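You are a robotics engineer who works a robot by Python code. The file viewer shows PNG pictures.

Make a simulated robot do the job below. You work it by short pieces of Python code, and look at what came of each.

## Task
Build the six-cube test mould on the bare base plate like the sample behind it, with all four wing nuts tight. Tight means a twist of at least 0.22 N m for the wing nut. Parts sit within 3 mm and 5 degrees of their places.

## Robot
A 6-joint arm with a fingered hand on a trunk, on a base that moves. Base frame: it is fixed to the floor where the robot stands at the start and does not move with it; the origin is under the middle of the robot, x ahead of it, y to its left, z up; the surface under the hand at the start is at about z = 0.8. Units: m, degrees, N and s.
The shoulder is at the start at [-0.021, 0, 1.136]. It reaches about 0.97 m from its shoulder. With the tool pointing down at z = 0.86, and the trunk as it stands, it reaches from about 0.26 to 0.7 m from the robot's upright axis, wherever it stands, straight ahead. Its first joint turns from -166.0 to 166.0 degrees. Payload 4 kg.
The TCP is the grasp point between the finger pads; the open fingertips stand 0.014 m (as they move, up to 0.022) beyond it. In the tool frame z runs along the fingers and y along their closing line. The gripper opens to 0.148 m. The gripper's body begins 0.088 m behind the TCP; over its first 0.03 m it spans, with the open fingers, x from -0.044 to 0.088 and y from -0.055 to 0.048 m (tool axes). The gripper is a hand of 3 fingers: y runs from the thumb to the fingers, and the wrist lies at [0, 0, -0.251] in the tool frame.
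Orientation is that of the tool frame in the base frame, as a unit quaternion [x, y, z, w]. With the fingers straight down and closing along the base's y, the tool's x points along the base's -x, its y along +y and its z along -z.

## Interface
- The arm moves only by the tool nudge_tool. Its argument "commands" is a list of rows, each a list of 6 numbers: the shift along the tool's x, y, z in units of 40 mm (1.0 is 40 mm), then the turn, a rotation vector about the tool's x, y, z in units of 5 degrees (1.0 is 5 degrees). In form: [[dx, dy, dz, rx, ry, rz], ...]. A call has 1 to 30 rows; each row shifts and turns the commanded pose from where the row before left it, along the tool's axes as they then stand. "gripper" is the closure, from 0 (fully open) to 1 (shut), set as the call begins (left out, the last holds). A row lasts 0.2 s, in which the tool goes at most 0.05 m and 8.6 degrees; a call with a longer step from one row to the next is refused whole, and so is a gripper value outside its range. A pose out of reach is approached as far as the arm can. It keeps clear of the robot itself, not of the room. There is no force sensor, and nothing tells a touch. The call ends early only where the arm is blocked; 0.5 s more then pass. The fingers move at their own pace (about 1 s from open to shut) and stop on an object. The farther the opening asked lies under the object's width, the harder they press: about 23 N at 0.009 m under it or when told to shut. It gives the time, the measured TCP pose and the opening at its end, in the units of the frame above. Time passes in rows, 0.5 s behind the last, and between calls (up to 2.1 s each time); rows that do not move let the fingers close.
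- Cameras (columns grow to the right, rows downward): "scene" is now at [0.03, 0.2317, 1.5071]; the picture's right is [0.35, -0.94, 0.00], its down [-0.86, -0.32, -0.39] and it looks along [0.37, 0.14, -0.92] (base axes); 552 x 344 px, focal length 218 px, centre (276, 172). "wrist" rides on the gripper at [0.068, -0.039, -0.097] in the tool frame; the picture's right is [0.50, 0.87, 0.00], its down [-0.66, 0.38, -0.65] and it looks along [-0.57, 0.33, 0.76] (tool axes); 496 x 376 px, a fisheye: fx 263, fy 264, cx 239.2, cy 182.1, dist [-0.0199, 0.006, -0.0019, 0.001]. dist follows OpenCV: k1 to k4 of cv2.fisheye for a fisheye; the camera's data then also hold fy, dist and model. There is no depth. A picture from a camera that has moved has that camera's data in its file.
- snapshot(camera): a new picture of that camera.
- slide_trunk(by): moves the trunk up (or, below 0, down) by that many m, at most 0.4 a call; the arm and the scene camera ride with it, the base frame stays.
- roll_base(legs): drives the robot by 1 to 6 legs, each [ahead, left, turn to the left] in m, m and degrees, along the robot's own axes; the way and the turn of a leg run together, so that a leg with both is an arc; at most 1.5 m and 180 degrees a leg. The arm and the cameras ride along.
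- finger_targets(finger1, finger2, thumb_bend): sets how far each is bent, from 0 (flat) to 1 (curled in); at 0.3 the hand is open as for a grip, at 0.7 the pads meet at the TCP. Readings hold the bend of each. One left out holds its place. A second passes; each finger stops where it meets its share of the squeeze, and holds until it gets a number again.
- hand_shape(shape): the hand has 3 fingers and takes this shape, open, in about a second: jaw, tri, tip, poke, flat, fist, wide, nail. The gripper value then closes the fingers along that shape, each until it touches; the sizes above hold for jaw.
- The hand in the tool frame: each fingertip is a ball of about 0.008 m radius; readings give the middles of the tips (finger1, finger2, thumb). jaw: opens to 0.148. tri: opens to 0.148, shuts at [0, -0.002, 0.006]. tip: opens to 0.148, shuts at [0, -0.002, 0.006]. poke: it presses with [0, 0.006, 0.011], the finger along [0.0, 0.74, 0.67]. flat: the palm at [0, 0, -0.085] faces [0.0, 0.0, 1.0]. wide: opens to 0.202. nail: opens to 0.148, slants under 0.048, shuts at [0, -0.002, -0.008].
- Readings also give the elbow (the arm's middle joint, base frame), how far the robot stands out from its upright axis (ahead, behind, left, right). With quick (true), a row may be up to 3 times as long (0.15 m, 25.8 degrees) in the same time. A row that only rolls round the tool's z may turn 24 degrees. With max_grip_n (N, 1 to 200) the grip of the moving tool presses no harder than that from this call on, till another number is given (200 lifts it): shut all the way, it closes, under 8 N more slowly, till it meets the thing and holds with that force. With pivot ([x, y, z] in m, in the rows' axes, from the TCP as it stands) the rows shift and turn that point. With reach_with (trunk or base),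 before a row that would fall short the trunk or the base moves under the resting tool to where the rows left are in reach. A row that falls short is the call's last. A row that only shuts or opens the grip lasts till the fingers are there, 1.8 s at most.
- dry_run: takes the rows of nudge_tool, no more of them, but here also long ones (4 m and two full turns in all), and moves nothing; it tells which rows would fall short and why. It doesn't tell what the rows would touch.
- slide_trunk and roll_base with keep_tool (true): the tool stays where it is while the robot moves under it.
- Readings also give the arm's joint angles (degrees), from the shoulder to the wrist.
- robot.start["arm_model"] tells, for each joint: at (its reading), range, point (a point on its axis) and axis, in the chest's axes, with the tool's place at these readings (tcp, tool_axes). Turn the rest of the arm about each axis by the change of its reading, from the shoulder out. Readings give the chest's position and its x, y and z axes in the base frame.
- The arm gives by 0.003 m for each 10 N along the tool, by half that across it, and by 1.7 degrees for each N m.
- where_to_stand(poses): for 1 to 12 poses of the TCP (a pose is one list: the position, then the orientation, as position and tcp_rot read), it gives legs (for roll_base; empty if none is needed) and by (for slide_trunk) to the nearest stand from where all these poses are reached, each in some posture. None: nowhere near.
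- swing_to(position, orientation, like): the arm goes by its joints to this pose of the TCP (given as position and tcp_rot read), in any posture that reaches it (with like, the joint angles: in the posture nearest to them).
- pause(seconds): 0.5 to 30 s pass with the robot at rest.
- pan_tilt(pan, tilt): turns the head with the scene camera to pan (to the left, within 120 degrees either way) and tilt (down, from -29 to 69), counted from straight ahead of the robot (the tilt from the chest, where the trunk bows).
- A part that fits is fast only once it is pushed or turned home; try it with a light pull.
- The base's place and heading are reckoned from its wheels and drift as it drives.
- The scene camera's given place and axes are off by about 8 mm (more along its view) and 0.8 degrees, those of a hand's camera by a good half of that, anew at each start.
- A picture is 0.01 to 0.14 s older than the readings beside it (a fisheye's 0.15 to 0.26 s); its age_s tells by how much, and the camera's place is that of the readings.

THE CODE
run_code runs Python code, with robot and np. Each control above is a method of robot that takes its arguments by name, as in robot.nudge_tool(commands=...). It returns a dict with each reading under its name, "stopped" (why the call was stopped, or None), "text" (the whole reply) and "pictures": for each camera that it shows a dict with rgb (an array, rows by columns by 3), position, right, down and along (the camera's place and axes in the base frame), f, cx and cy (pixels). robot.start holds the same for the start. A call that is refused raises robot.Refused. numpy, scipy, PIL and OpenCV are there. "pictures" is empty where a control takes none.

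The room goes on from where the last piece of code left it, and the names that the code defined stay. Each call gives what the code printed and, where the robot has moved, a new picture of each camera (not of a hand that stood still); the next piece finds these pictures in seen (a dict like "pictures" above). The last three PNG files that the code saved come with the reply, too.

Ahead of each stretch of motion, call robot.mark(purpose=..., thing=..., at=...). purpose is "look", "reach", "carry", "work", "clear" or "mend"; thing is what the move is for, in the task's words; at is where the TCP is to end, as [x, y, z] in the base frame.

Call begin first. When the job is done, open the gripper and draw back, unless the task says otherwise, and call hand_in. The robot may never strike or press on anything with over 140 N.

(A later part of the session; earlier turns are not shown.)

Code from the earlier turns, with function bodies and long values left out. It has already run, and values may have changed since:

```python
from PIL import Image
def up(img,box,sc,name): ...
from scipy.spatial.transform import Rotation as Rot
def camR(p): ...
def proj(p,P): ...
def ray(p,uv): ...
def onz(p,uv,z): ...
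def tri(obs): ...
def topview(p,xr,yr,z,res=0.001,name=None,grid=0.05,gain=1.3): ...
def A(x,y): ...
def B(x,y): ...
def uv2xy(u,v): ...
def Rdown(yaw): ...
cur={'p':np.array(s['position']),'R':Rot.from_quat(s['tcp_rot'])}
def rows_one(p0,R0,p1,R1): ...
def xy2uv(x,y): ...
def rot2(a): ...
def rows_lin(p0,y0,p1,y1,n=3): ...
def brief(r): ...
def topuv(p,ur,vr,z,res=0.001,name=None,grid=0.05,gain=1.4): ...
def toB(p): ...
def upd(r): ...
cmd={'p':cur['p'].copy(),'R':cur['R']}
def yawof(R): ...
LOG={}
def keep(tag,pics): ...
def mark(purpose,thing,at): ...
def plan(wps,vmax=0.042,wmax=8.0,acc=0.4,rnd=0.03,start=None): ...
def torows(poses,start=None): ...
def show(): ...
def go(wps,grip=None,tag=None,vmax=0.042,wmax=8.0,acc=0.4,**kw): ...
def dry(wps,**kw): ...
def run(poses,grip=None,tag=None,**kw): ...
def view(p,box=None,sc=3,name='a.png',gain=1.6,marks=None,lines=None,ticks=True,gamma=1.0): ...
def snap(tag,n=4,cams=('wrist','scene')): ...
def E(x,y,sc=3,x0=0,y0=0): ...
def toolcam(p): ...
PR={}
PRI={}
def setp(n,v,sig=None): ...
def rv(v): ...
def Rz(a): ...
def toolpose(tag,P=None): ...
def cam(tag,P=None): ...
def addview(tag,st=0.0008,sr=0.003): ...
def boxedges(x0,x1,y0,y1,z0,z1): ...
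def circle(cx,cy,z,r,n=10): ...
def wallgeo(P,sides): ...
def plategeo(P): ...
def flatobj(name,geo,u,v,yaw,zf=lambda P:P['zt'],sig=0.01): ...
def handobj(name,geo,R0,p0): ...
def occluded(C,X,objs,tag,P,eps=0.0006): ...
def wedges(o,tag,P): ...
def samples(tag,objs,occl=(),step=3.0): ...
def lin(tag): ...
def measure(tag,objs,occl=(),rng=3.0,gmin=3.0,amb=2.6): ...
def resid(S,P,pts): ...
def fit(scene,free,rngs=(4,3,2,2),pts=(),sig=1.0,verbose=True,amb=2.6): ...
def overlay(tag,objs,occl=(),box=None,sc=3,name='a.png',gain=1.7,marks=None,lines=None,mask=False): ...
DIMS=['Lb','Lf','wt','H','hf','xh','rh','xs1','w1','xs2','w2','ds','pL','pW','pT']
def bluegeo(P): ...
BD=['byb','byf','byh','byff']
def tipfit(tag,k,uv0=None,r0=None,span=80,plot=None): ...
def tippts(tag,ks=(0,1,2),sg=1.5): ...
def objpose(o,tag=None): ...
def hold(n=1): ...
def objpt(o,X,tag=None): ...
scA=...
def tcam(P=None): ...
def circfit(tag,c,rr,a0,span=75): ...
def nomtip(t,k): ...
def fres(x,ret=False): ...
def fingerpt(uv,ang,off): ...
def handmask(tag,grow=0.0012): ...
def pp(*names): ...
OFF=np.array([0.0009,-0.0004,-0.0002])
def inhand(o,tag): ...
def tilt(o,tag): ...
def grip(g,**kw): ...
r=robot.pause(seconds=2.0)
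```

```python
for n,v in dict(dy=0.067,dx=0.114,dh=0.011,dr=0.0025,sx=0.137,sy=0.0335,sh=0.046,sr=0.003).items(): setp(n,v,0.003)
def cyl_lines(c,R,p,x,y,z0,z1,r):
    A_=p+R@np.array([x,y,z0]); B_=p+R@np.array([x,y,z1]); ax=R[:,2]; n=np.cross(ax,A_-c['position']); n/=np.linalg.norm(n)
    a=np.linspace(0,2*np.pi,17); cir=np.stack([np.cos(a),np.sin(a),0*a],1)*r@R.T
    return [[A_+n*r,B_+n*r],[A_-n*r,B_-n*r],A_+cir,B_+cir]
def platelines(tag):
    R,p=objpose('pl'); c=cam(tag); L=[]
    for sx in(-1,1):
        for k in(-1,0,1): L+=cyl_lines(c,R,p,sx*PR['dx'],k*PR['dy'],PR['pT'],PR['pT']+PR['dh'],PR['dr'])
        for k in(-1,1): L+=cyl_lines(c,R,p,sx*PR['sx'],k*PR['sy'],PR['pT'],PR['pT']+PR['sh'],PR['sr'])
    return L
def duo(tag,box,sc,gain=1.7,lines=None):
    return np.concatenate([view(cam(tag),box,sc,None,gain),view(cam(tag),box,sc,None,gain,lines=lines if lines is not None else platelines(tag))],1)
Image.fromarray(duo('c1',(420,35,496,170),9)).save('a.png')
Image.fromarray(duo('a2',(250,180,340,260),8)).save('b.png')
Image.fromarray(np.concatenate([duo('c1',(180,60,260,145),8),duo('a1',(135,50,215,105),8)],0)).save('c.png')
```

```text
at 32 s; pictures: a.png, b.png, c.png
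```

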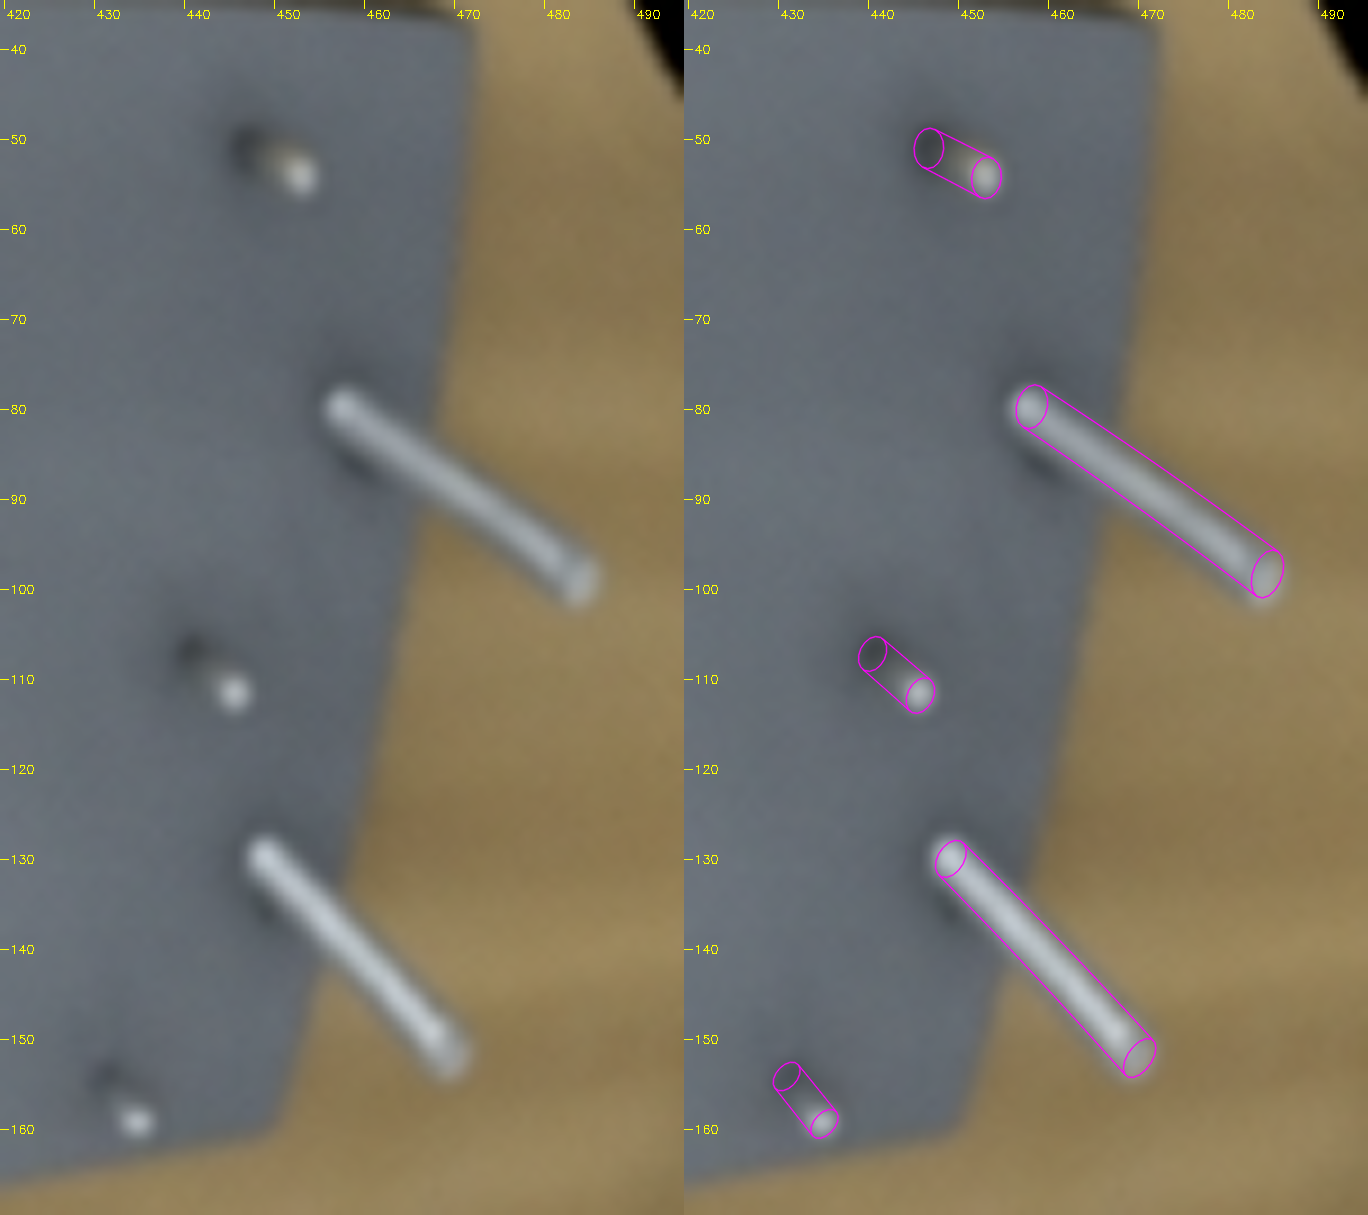

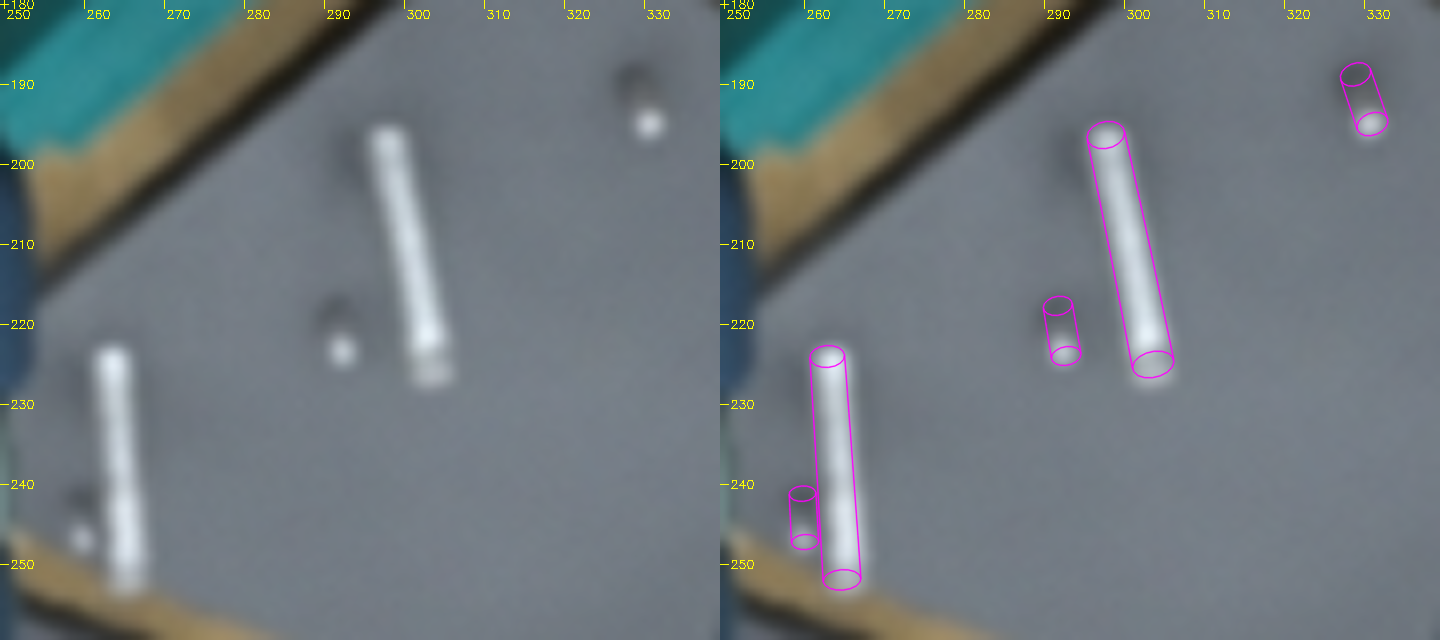

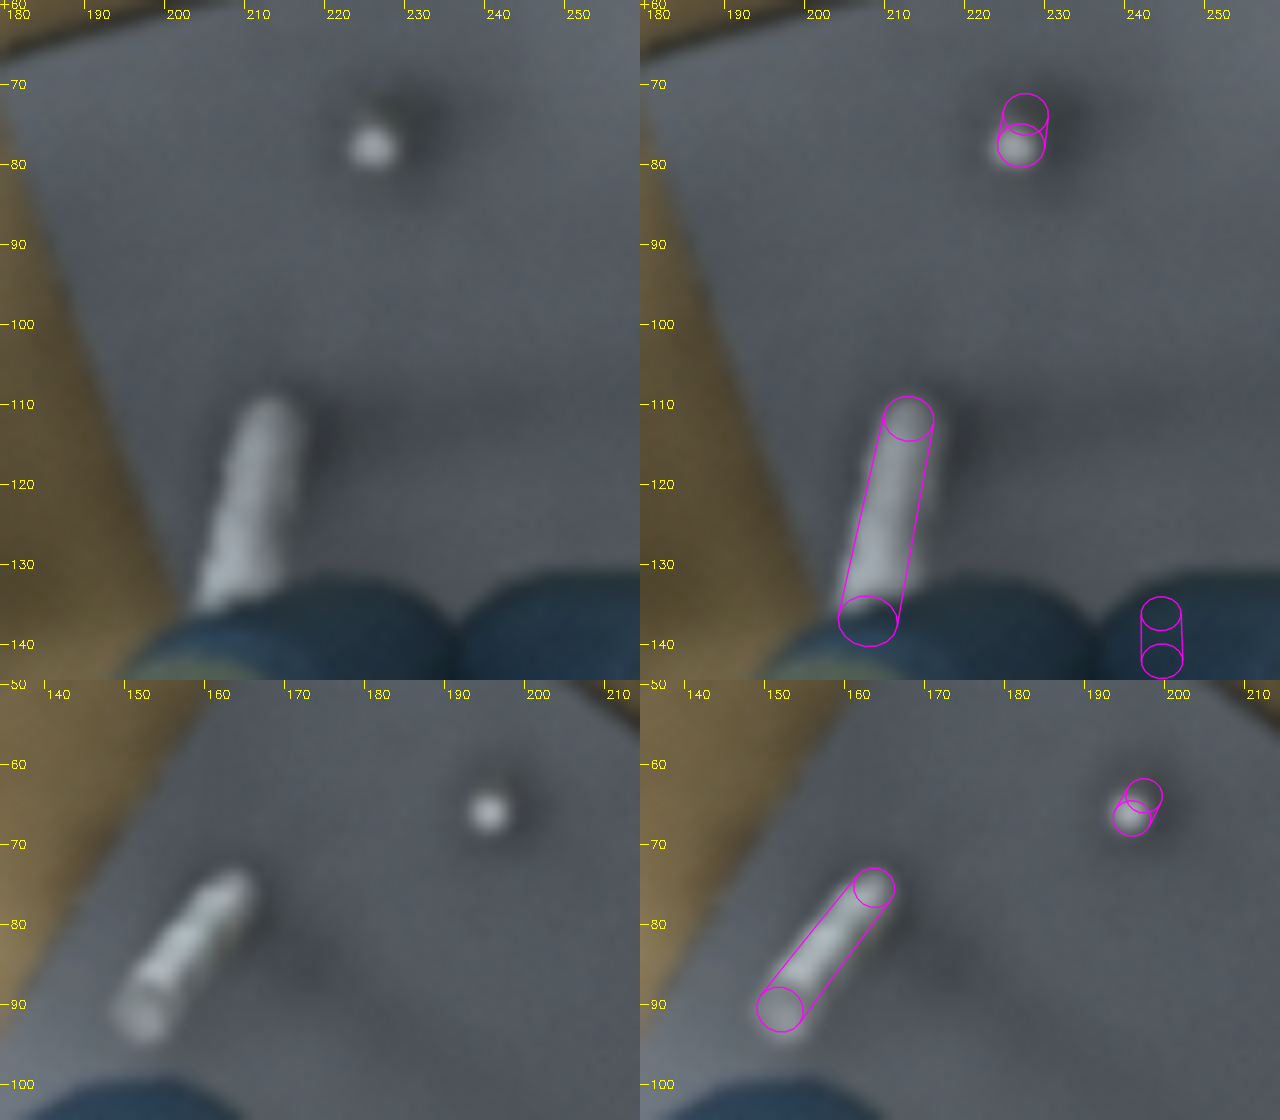

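```python
def go(wps,grip=None,vmax=0.042,wmax=8.0,acc=0.4,settle=1,**kw):
    ps=plan(wps,vmax,wmax,acc); return run(ps+[ps[-1]]*settle,grip,**kw)
def onplate(x,y,z=0,yaw=0):
    R,p=objpose('pl'); return R@Rz(np.radians(yaw)), p+R@np.array([x,y,PR['pT']+z])
def toolfor(o,tag,Ro,po,level=True):
    Rr,pr=inhand(o,tag); R=Ro@Rr.T
    if not level: R=Rdown(yawof(Rot.from_matrix(R))).as_matrix()
    return po-R@pr, Rot.from_matrix(R)
Ro,po=onplate(0,-PR['dy']-PR['byh'],0.025)
pt,Rt=toolfor('hb1','g1j',Ro,po,level=False); pt=pt-OFF; print(pt,yawof(Rt))
mark('carry','blue side wall',pt-[0,0,0.025])
p0=cmd['p'].copy()
go([(p0+[0,0,0.045],cmd['R']),(p0+[0,0.02,0.06],Rdown(-2)),(np.r_[pt[:2]-[0,0.02],0.92],Rdown(-86)),(np.r_[pt[:2],0.905],Rt),(pt,Rt)],vmax=0.032,wmax=7,acc=0.3,settle=3)
snap('p1'); addview('p1',0.002,0.004); print(cur['r']['fingertips'])
overlay('p1',['hb1','pl'],name='a.png',lines=platelines('p1'))
```

```text
[0.5736 0.1668 0.877 ] -91.79521357334548
t=36.6 stop=None p=[0.5746 0.1656 0.8795] yaw=-91.57 err_mm=[ 1.  -1.2  2.5] err_deg=[-0.41 -0.03  0.22] open=0.0129 bend=[0.72, 0.7, 0.64] j=[19.5, 24.7, 0.0, 127.2, 5.5, 21.6, -3.5]
[[0.0045, 0.0077, 0.0019], [-0.0045, 0.0047, 0.0056], [-0.0002, -0.0176, 0.0058]]
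at 37 s; pictures: scene, wrist, a.png
```

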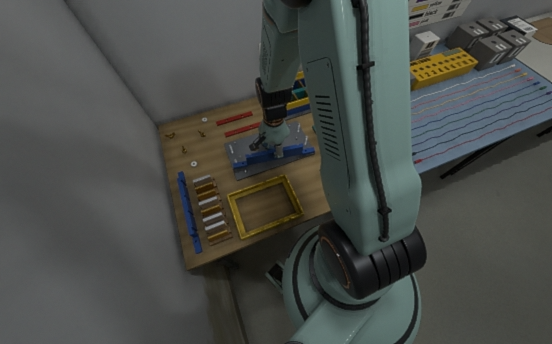

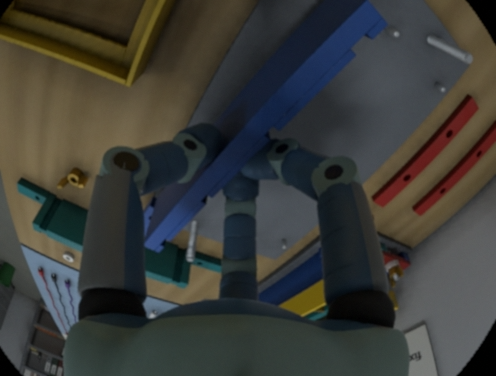

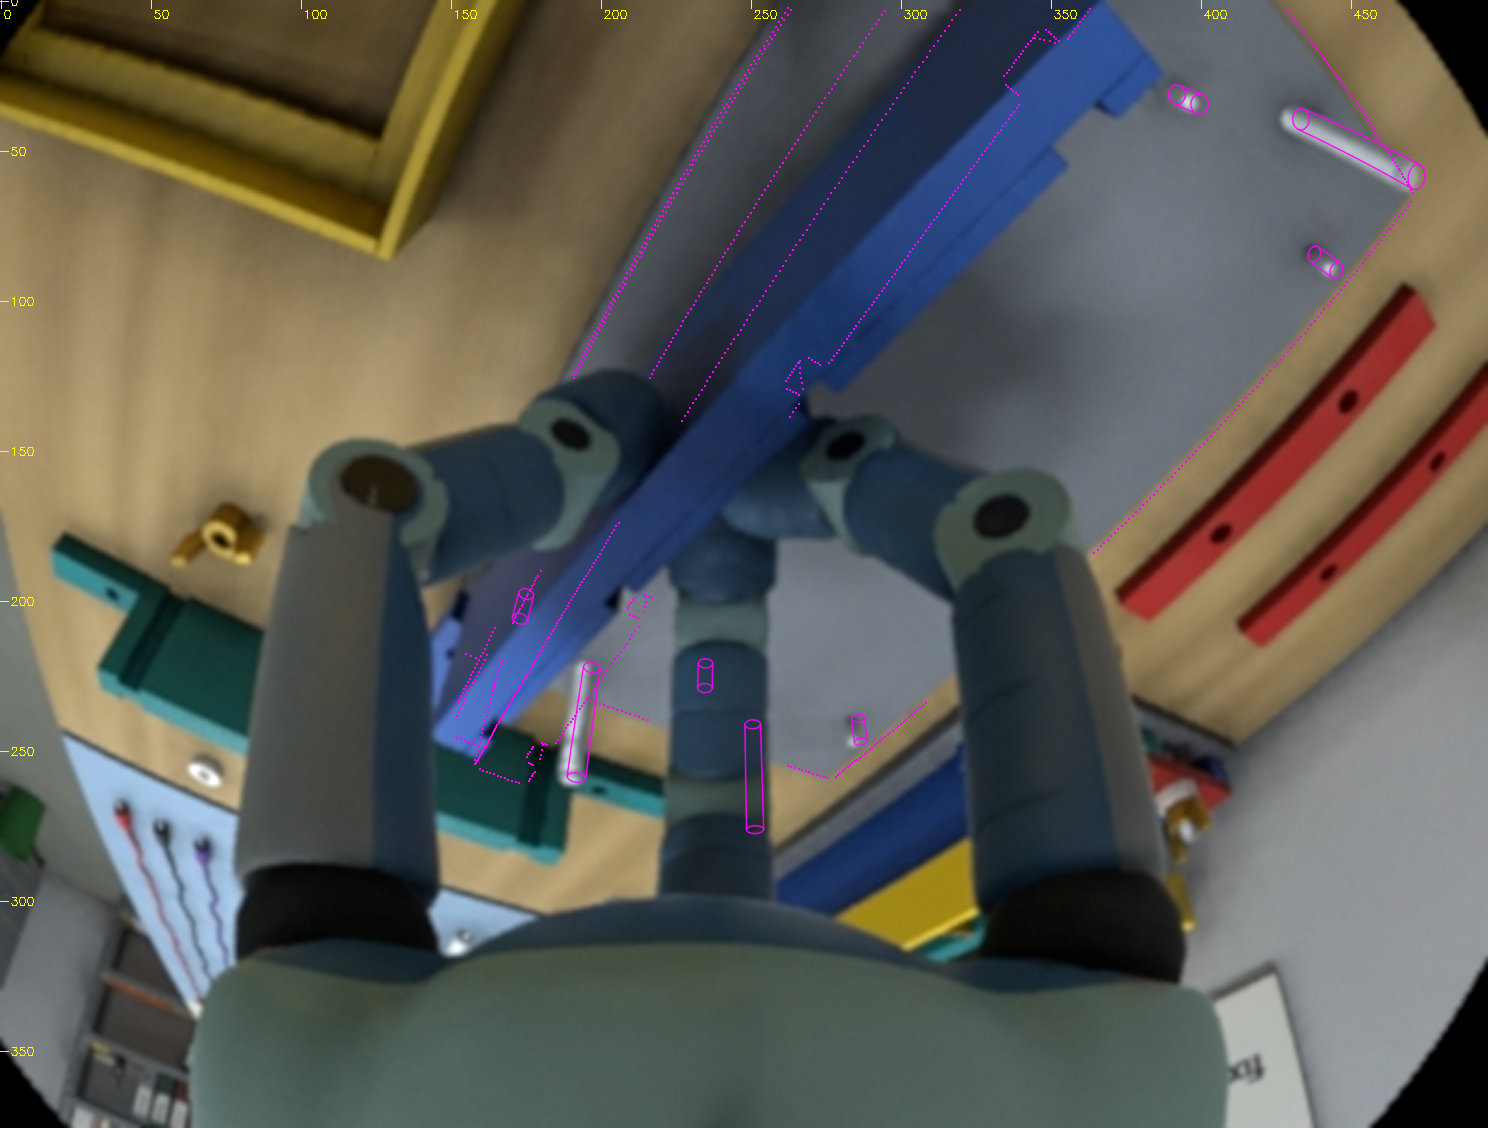

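```python
def blob(tag,uv,r=3.5,it=4):
    img=LOG[tag]['wrist']['rgb'].astype(float).mean(2); uv=np.array(uv,float)
    for i in range(it):
        yy,xx=np.mgrid[int(uv[1])-6:int(uv[1])+8,int(uv[0])-6:int(uv[0])+8]
        if yy.min()<0 or xx.min()<0 or yy.max()>=376 or xx.max()>=496: return None,0
        d=np.hypot(xx-uv[0],yy-uv[1]); pa=img[yy,xx]; bg=np.median(pa[(d>r+0.5)&(d<r+2.5)]); mx=pa[d<r].max()
        w=np.clip(pa-(bg+0.35*(mx-bg)),0,None)*(d<r)
        if w.sum()<=0: return None,0
        uv=np.array([(w*xx).sum(),(w*yy).sum()])/w.sum()
    return uv,mx-bg
def dowelpts(tag,occl=(),which=None,sg=0.35):
    out=[]; c=cam(tag); m=handmask(tag)
    for sx in(-1,1):
        for k in(-1,0,1):
            if which is not None and (sx,k) not in which: continue
            f=objpt('pl',lambda P,sx=sx,k=k:np.array([sx*P['dx'],k*P['dy'],P['pT']+P['dh']]))
            X=f(PR); uv=proj(c,X)
            if not(8<uv[0]<487 and 8<uv[1]<367) or m[int(uv[1]),int(uv[0])] or occluded(c['position'],X[None],occl,tag,PR)[0]: continue
            b,con=blob(tag,uv)
            if b is not None and con>10 and np.linalg.norm(b-uv)<3: out.append((tag,f,b,sg))
    return out
for k in 'xyz': PRI['hb1_r'+k]=(0,0.3); PRI['hb1_t'+k]=(PR['hb1_t'+k],0.01)
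pts=[('p1',objpt('hb1',lambda P:np.array([-P['Lb'],0.008,P['H']]),'p1'),np.array(E(1163,73)),1),
     ('p1',objpt('hb1',lambda P:np.array([-P['Lb'],-0.006,P['H']]),'p1'),np.array(E(1100,2)),1.5),
     ('p1',objpt('hb1',lambda P:np.array([P['Lb'],0.008,P['H']]),'p1'),np.array(E(476,760)),1),
     ('p1',objpt('hb1',lambda P:np.array([P['Lb'],-0.006,P['H']]),'p1'),np.array(E(433,738)),1),
     ('p1',objpt('hb1',lambda P:np.array([-P['xs1']-P['w1']/2,0.008,P['H']]),'p1'),np.array(E(842,391)),1)]
fit({},['hb1_'],rngs=(0,),pts=pts)
fit({'p1':(['hb1'],[])},['hb1_'],rngs=(5,3,2,2))
fit({'p1':(['pl','tl'],['hb1'])},['p1_'],rngs=(5,3,2))
DP=dowelpts('p1',['hb1'])
fit({'p1':(['pl','tl'],['hb1'])},['p1_'],rngs=(2,),pts=DP)
tilt('hb1','p1')
overlay('p1',['hb1','pl','tl'],name='a.png',lines=platelines('p1'))
```

```text
pts [-0.1  0.3 -0.1 -0.8  1.1  0.1 -1.1 -0.2  0.1  0.1]
hb1_tx=-0.77(0.60), hb1_rx=-1.27(3.75), hb1_ty=-4.40(3.21), hb1_ry=-0.15(0.59), hb1_tz=47.74(0.65), hb1_rz=7.58(0.26)
p1/hb1 n=236 mad=0.14; 
hb1_tx=-0.26(0.17), hb1_rx=0.06(0.44), hb1_ty=-6.35(0.40), hb1_ry=0.64(0.27), hb1_tz=46.79(0.27), hb1_rz=7.53(0.12)
p1/pl n=195 mad=0.27; p1/tl n=220 mad=0.19; 
p1_tx=1.78(0.43), p1_ty=1.48(0.45), p1_tz=-0.02(0.26), p1_rx=-0.02(0.11), p1_ry=-0.06(0.09), p1_rz=0.14(0.08)
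p1/pl n=195 mad=0.44; p1/tl n=220 mad=0.17; pts [0.2 0.1 0.2 0.2 0.1 0.1]
p1_tx=2.50(0.28), p1_ty=1.66(0.30), p1_tz=0.01(0.24), p1_rx=-0.03(0.10), p1_ry=0.04(0.07), p1_rz=0.02(0.06)
hb1 world p [570.5 168.5 831.2] yaw,pitch,roll [-99.06   0.41  -0.14] in hand [-0.3 -6.4 46.8]
at 37 s; pictures: a.png
```

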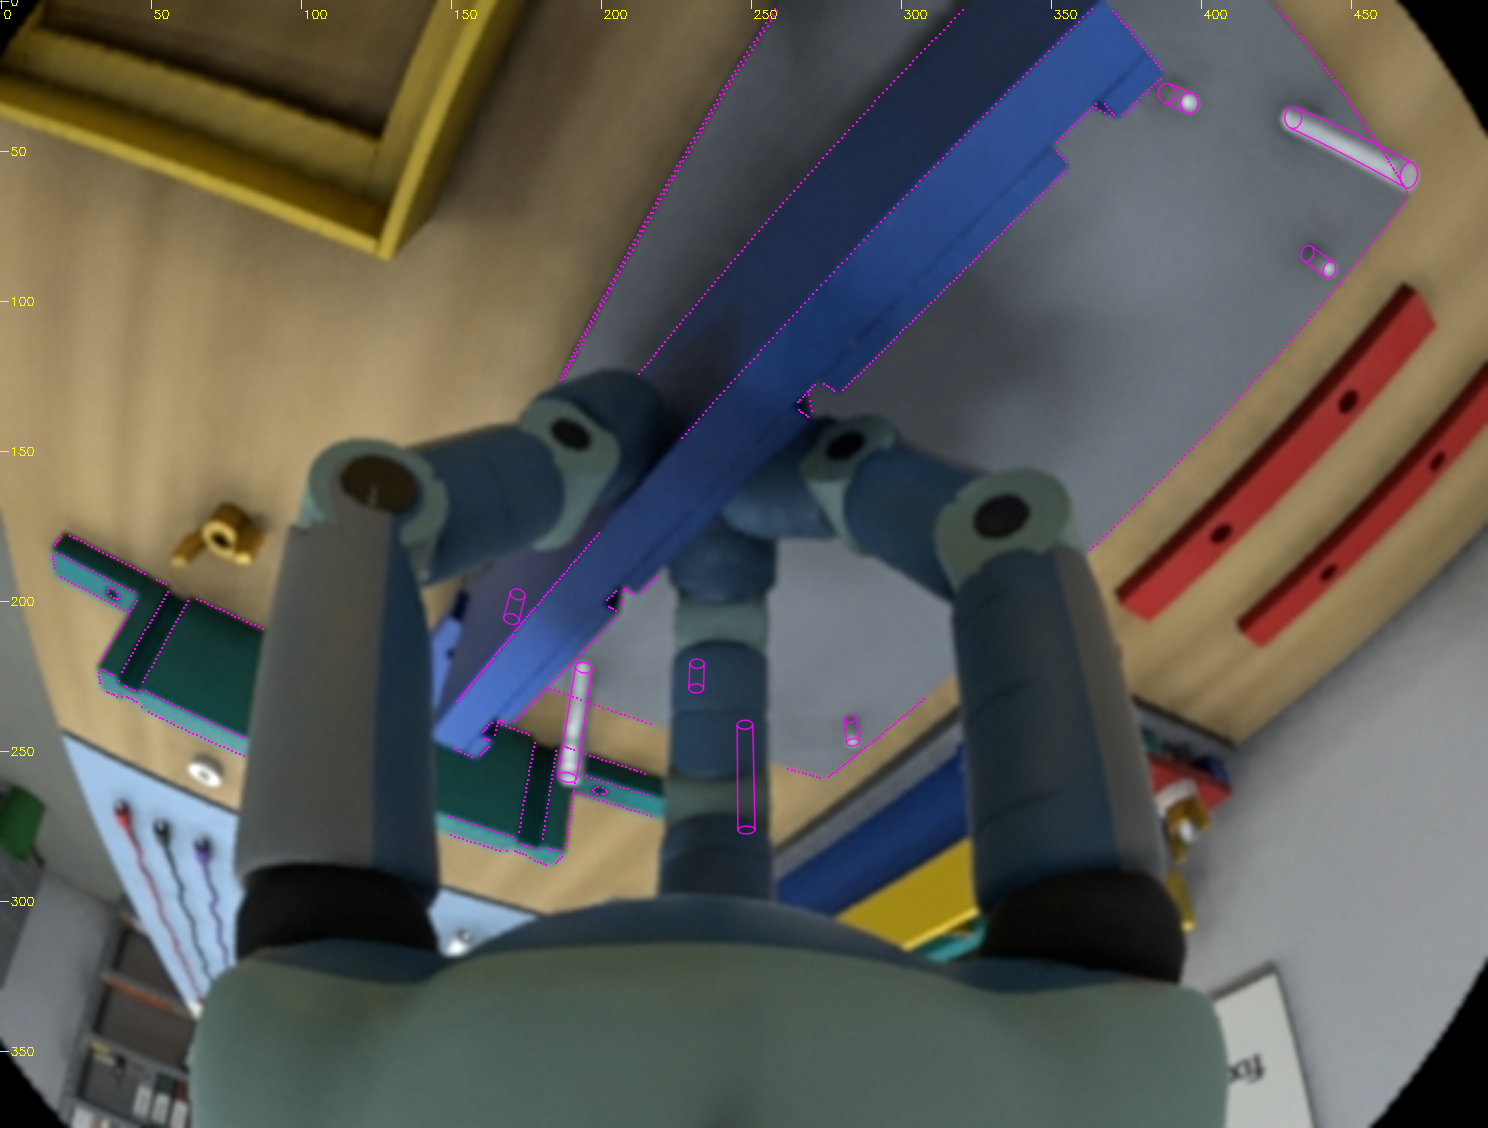

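```python
scA.update({'p1':(['pl','tl'],['hb1']),'g1e':(['tl','pl'],['bR6']),'g1j':(['tl','pl'],['hb1'])})
for t in('p1','g1j'):
    for k in 'xyz': PRI[t+'_t'+k]=(0,0.0012)
scA.pop('g1j'); 
def alldp(sc): return sum([dowelpts(t,[o for o in v[0]+v[1] if o!='pl']) for t,v in sc.items()],[])
DPA=alldp(scA); print(len(DPA))
VW=[t+'_' for t in scA]
for k in 'xy': PRI['he_t'+k]=(PRI['he_t'+k][0],0.001)
fit(scA,['bR_','bR2_','bR4_','bR6_','tl_','pl_','zt','he_','dx','dy','dh']+VW+DIMS+BD,rngs=(2,1.5),pts=DPA,verbose=1)
pp('he_','zt','tl_','pl_','dx','dy','dh',*DIMS,*BD,'p1_')
fit({'p1':(['hb1'],[])},['hb1_'],rngs=(2,2),verbose=1)
def relerr(o,tag,Rg,pg,verbose=True):
    """pose of held object in the goal frame"""
    Ro,po=objpose(o,tag); d=Rg.T@(po-pg); e=Rot.from_matrix(Rg.T@Ro).as_euler('ZYX',degrees=True)
    if verbose: print('off goal (mm)',(d*1000).round(2),'yaw,pitch,roll',e.round(2),'| in hand',(inhand(o,tag)[1]*1000).round(1))
    return d,e
def correct(o,tag,Rg,pg,level=False):
    """new commanded pose that brings the held object to (Rg,pg)"""
    Ro,po=objpose(o,tag); Rt,pt=toolpose(tag)
    dR=Rg@Ro.T
    if not level: dR=Rz(np.radians(Rot.from_matrix(Rg.T@Ro).as_euler('ZYX',degrees=True)[0])*-1)
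    pt2=pg+dR@(pt-po)
    return cmd['p']+(pt2-pt), Rot.from_matrix(dR)*cmd['R']
Rg,pg=onplate(0,-PR['dy']-PR['byh'],0); relerr('hb1','p1',Rg,pg);
```

```text
30
a1/bR n=109 mad=0.12; a1/tl n=138 mad=0.19; a1/pl n=173 mad=0.23; a2/bR n=250 mad=0.12; a2/tl n=298 mad=0.16; a2/pl n=78 mad=0.15; s3/pl n=120 mad=0.38; g1a/bR2 n=358 mad=0.26; g1a/tl n=350 mad=0.19; g1a/pl n=45 mad=0.07; g1c/bR4 n=377 mad=0.15; g1c/tl n=290 mad=0.12; g1c/pl n=107 mad=0.33; g1d/bR4 n=310 mad=0.16; g1d/tl n=289 mad=0.12; g1d/pl n=128 mad=0.38; c1/bR6 n=264 mad=0.09; c1/tl n=214 mad=0.11; c1/pl n=290 mad=0.30; p1/pl n=194 mad=0.40; p1/tl n=216 mad=0.19; g1e/tl n=299 mad=0.12; g1e/pl n=127 mad=0.23; pts [ 0.1  0.5 -0.1 -0.  -0.   0.1 -0.1 -0.3  0.2  0.3 -0.1 -0.1  0.1 -0.   0.   0.1  0.  -0.3 -0.  -0.1 -0.1 -0.1  0.1  0.4 -0.5 -0.8 -0.1 -0.2  0.2
  0.4 -0.1  0.3 -0.1 -0.2 -0.2 -0.5  0.1  0.6 -0.1 -0.1  0.   0.   0.2 -0.1  0.2 -0.   0.   0.1  0.1  0.1  0.1  0.  -0.1  0.3 -0.2 -0.  -0.1 -0.3
  0.1  0.2]
he_tx=4.65, he_ty=-0.74, he_tz=-8.60, he_rx=-0.59, he_ry=-0.16, he_rz=-0.24, zt=797.61, Lb=99.47, Lf=147.58, wt=15.97, H=48.95, hf=10.82, xh=113.88, rh=3.14, xs1=27.41, w1=5.96, xs2=84.24, w2=9.92, ds=3.96, pL=154.74, pW=84.65, pT=8.52, tl_u=518.57, tl_v=-41.06, tl_a=-1.65, pl_u=633.31, pl_v=164.50, pl_a=-91.22, byb=5.97, byf=9.93, byh=-1.13, byff=8.01, dy=66.93, dx=114.05, dh=10.62, p1_tx=0.89, p1_ty=0.51, p1_tz=-0.33, p1_rx=-0.06, p1_ry=-0.06, p1_rz=0.14
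p1/hb1 n=237 mad=0.16; 
off goal (mm) [-2.38  1.28 24.84] yaw,pitch,roll [-7.7   0.34 -0.13] | in hand [ 0.7 -6.5 46.7]
at 37 s; pictures: none, as the robot has not moved
```

```python
def refit_place(tag,o,others=('pl',),r0=(5,3,2),extra_occ=(),verbose=1,prev=None):
    addview(tag,0.002,0.004)
    if prev:
        R,p=toolpose(prev); pred=p+cmd['p']-LOG[prev]['cp']; toolpose(tag)
        for k,x in zip('xyz',pred-LOG[tag]['p0']): PR[tag+'_t'+k]=x
    fit({tag:([o],[])},[o+'_'],rngs=r0+(2,),verbose=verbose)
    fit({tag:(list(others),[o]+list(extra_occ))},[tag+'_'],rngs=r0,verbose=0)
    DP=dowelpts(tag,[o]+[x for x in others if x!='pl']+list(extra_occ))
    fit({tag:(list(others),[o]+list(extra_occ))},[tag+'_'],rngs=(2,),pts=DP,verbose=verbose)
Rg1,pg1=onplate(0,-PR['dy']-PR['byh'],0.016)
pt,Rt=correct('hb1','p1',Rg1,pg1); print(pt,yawof(Rt))
go([(pt,Rt)],vmax=0.004,wmax=1.5,acc=0.35,settle=3)
snap('p2'); print(cur['r']['fingertips'])
refit_place('p2','hb1',('pl','tl'),r0=(7,5,3,2),prev='p1')
relerr('hb1','p2',Rg,pg)
overlay('p2',['hb1','pl','tl'],name='a.png',lines=platelines('p2'))
```

```text
[0.5723 0.1653 0.8682] -84.09791437825817
t=38.9 stop=None p=[0.5716 0.1649 0.8678] yaw=-83.98 err_mm=[-0.7 -0.4 -0.4] err_deg=[0.09 0.24 0.12] open=0.0128 bend=[0.72, 0.7, 0.64] j=[19.9, 26.1, 0.0, 127.2, 7.3, 20.5, -13.2]
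[[0.0043, 0.0072, 0.0011], [-0.0045, 0.0047, 0.0056], [-0.0002, -0.0176, 0.0058]]
p2/hb1 n=243 mad=0.15; 
p2/pl n=209 mad=0.24; p2/tl n=252 mad=0.20; pts [-0.   0.   0.1  0.1 -0.  -0.2  0.2 -0.1]
off goal (mm) [-0.37 -0.01 15.35] yaw,pitch,roll [-0.06  0.58 -0.05] | in hand [ 0.5 -6.3 46.8]
at 39 s; pictures: scene, wrist, a.png
```

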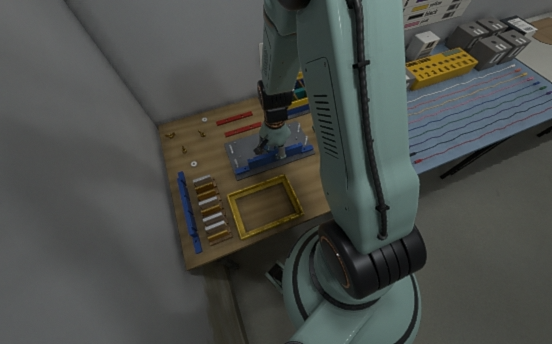

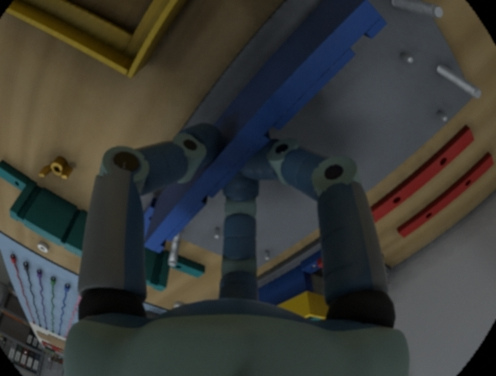

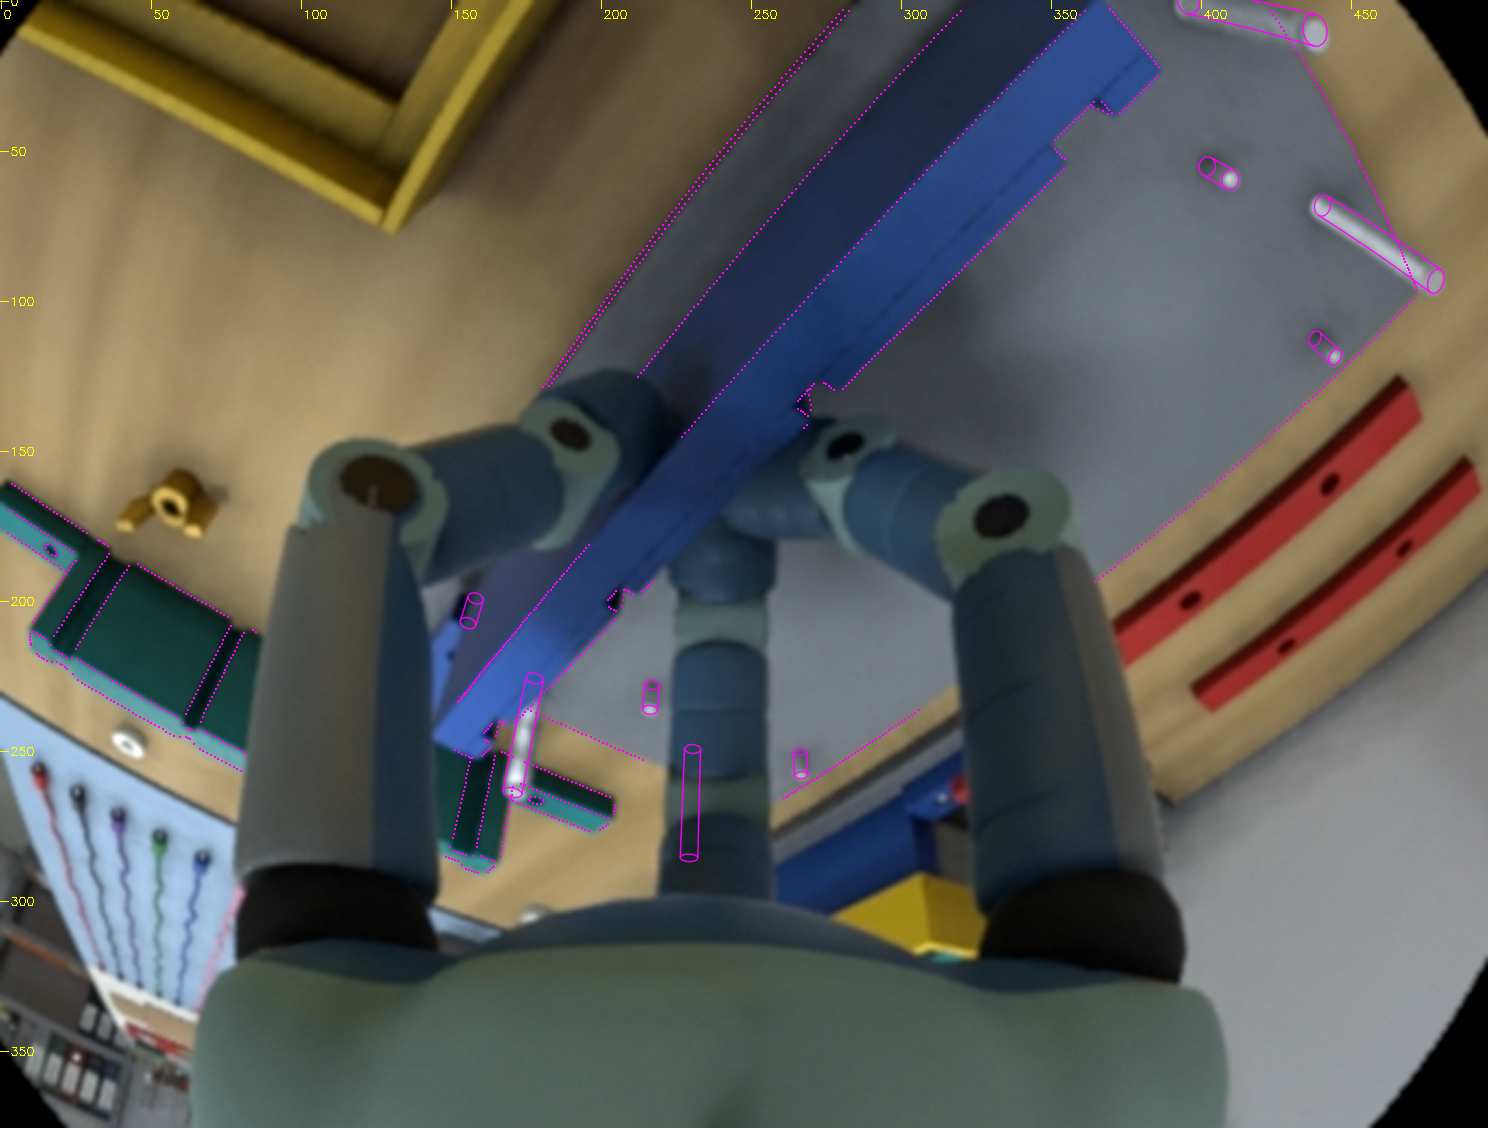

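```python
pt,Rt=correct('hb1','p2',Rg,pg-[0,0,0.0005]); 
mark('carry','blue side wall',pt)
go([(np.r_[pt[:2],cmd['p'][2]-0.002],Rt),(pt,Rt)],vmax=0.003,acc=0.5,settle=2)
snap('p3'); print(cur['r']['fingertips'])
refit_place('p3','hb1',('pl','tl'),r0=(7,5,3,2),prev='p2')
relerr('hb1','p3',Rg,pg)
overlay('p3',['hb1','pl','tl'],name='a.png',lines=platelines('p3'))
view(LOG['p3']['scene'],(215,110,335,190),10,'b.png');
```

```text
t=40.8 stop=None p=[0.5728 0.1656 0.856 ] yaw=-83.98 err_mm=[0.5 0.6 3.7] err_deg=[0.09 0.24 0.06] open=0.0135 bend=[0.72, 0.7, 0.64] j=[19.7, 28.3, 0.0, 126.9, 7.8, 18.6, -13.5]
[[0.0043, 0.0072, 0.0011], [-0.0045, 0.0047, 0.0056], [-0.0002, -0.0176, 0.0058]]
p3/hb1 n=246 mad=0.13; 
p3/pl n=215 mad=0.20; p3/tl n=252 mad=0.17; pts [-0.1 -0.1  0.1  0.2  0.  -0.3  0.3  0.3]
off goal (mm) [-0.77  0.23  1.86] yaw,pitch,roll [-0.12 -0.54 -0.16] | in hand [-0.1 -6.5 46.2]
at 41 s; pictures: scene, wrist, a.png, b.png
```

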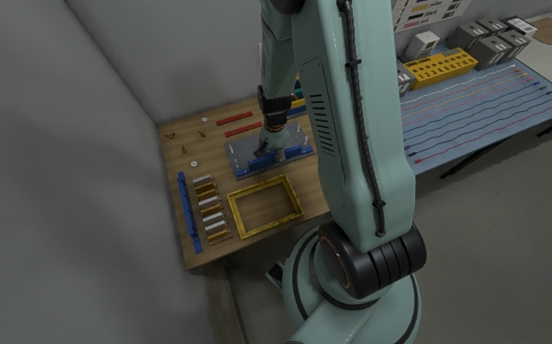

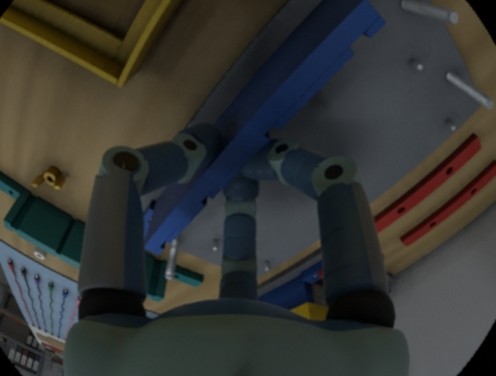

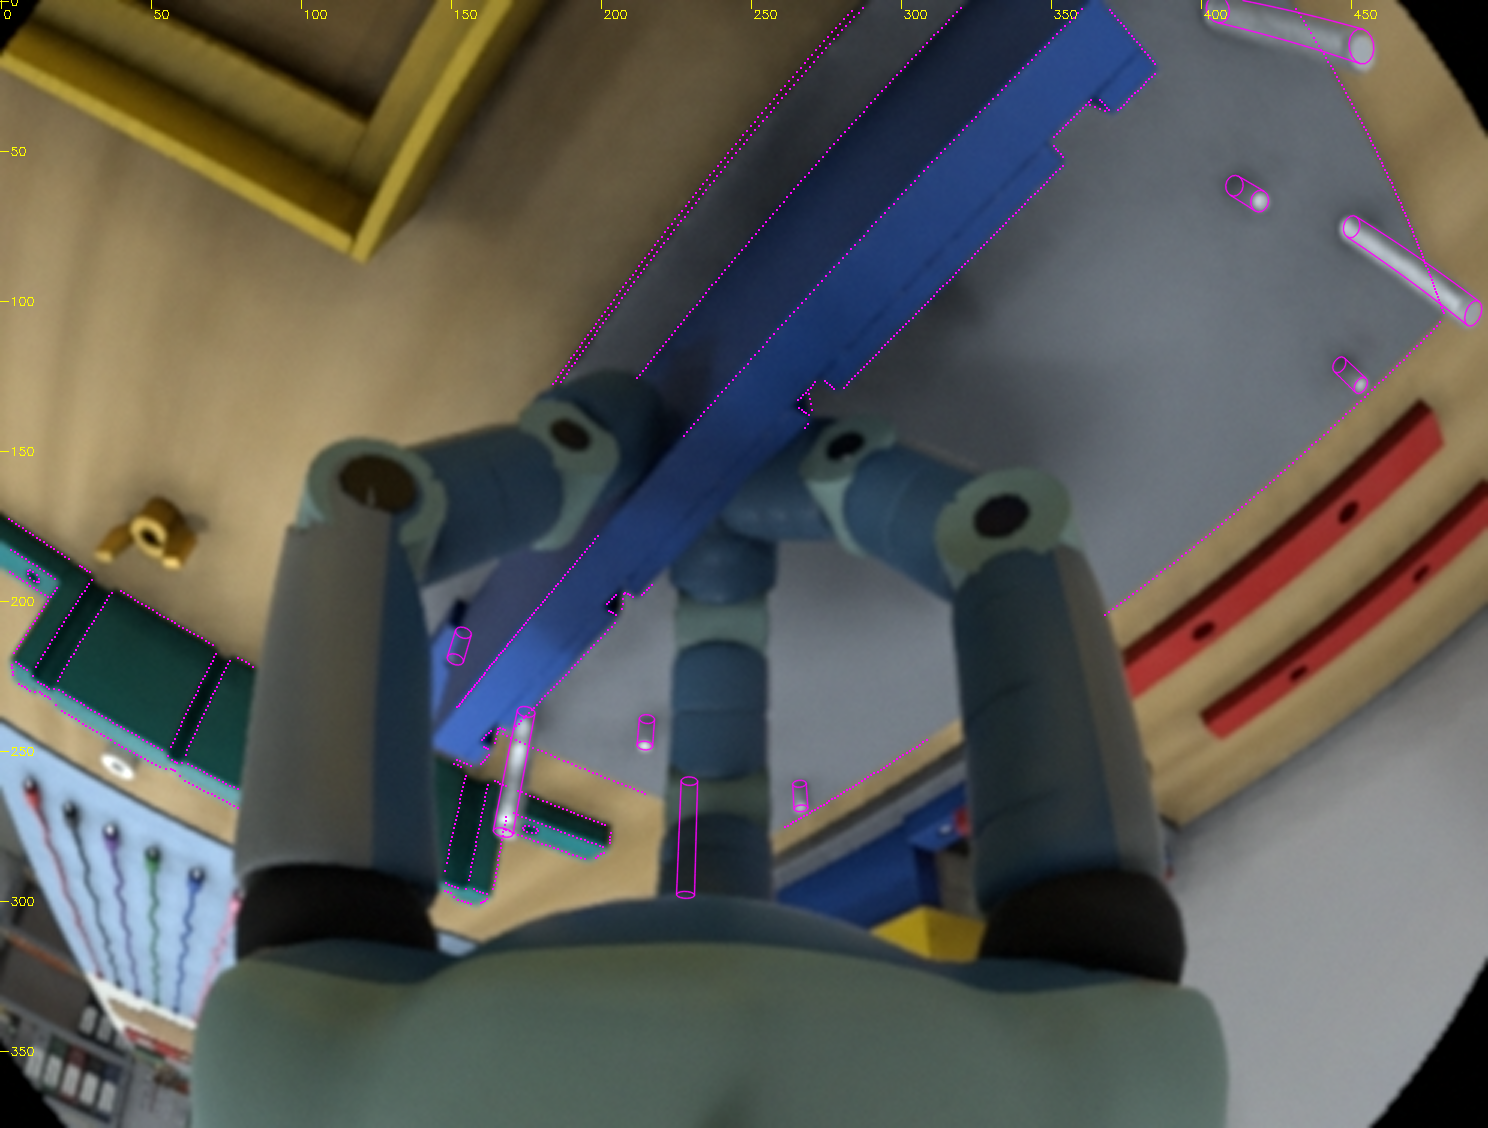

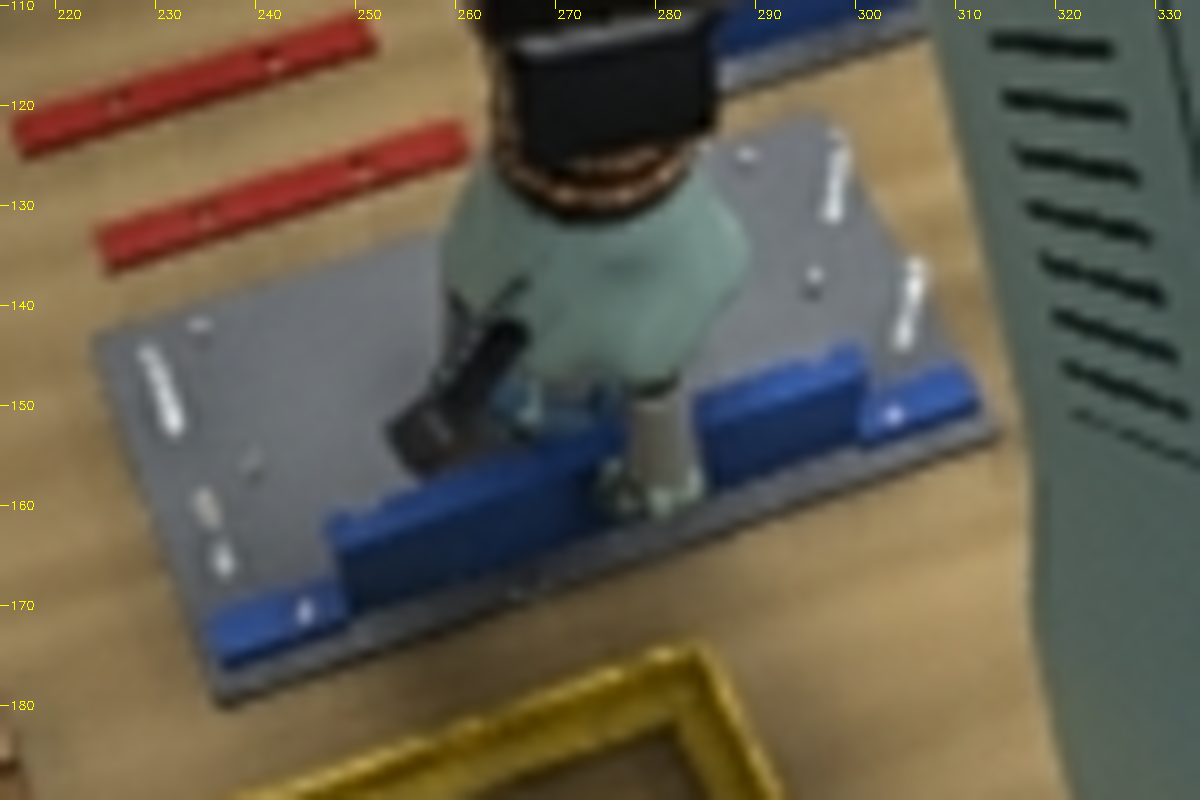

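```python
mark('work','blue side wall',cmd['p']-[0,0,0.003])
go([(cmd['p']-[0,0,0.003],cmd['R'])],vmax=0.002,acc=0.5,settle=2)
snap('p4'); print(cur['r']['fingertips'])
refit_place('p4','hb1',('pl','tl'),r0=(5,3,2))
relerr('hb1','p4',Rg,pg)
for t in('p2','p3','p4'): print(toolpose(t)[1],LOG[t]['cp'])
view(LOG['p4']['wrist'],(120,170,220,280),10,'a.png',gain=2.5);
```

```text
t=41.9 stop=None p=[0.5729 0.1654 0.8555] yaw=-84.23 err_mm=[0.7 0.5 6.2] err_deg=[ 0.19  0.48 -0.2 ] open=0.0142 bend=[0.72, 0.7, 0.64] j=[19.7, 28.5, 0.0, 126.7, 7.8, 18.8, -13.4]
[[0.0045, 0.0055, 0.001], [-0.0045, 0.0047, 0.0056], [-0.0002, -0.0176, 0.0058]]
p4/hb1 n=247 mad=0.14; 
p4/pl n=215 mad=0.17; p4/tl n=256 mad=0.18; pts [-0.1 -0.   0.1  0.1  0.1 -0.2  0.2 -0. ]
off goal (mm) [-0.83  0.27  1.94] yaw,pitch,roll [-0.11 -0.51 -0.15] | in hand [-0.  -6.5 45.6]
[0.5739 0.1664 0.8682] [0.5723 0.1653 0.8682]
[0.5743 0.1675 0.8542] [0.5723 0.165  0.8523]
[0.5745 0.1674 0.8536] [0.5723 0.165  0.8493]
at 42 s; pictures: scene, wrist, a.png
```

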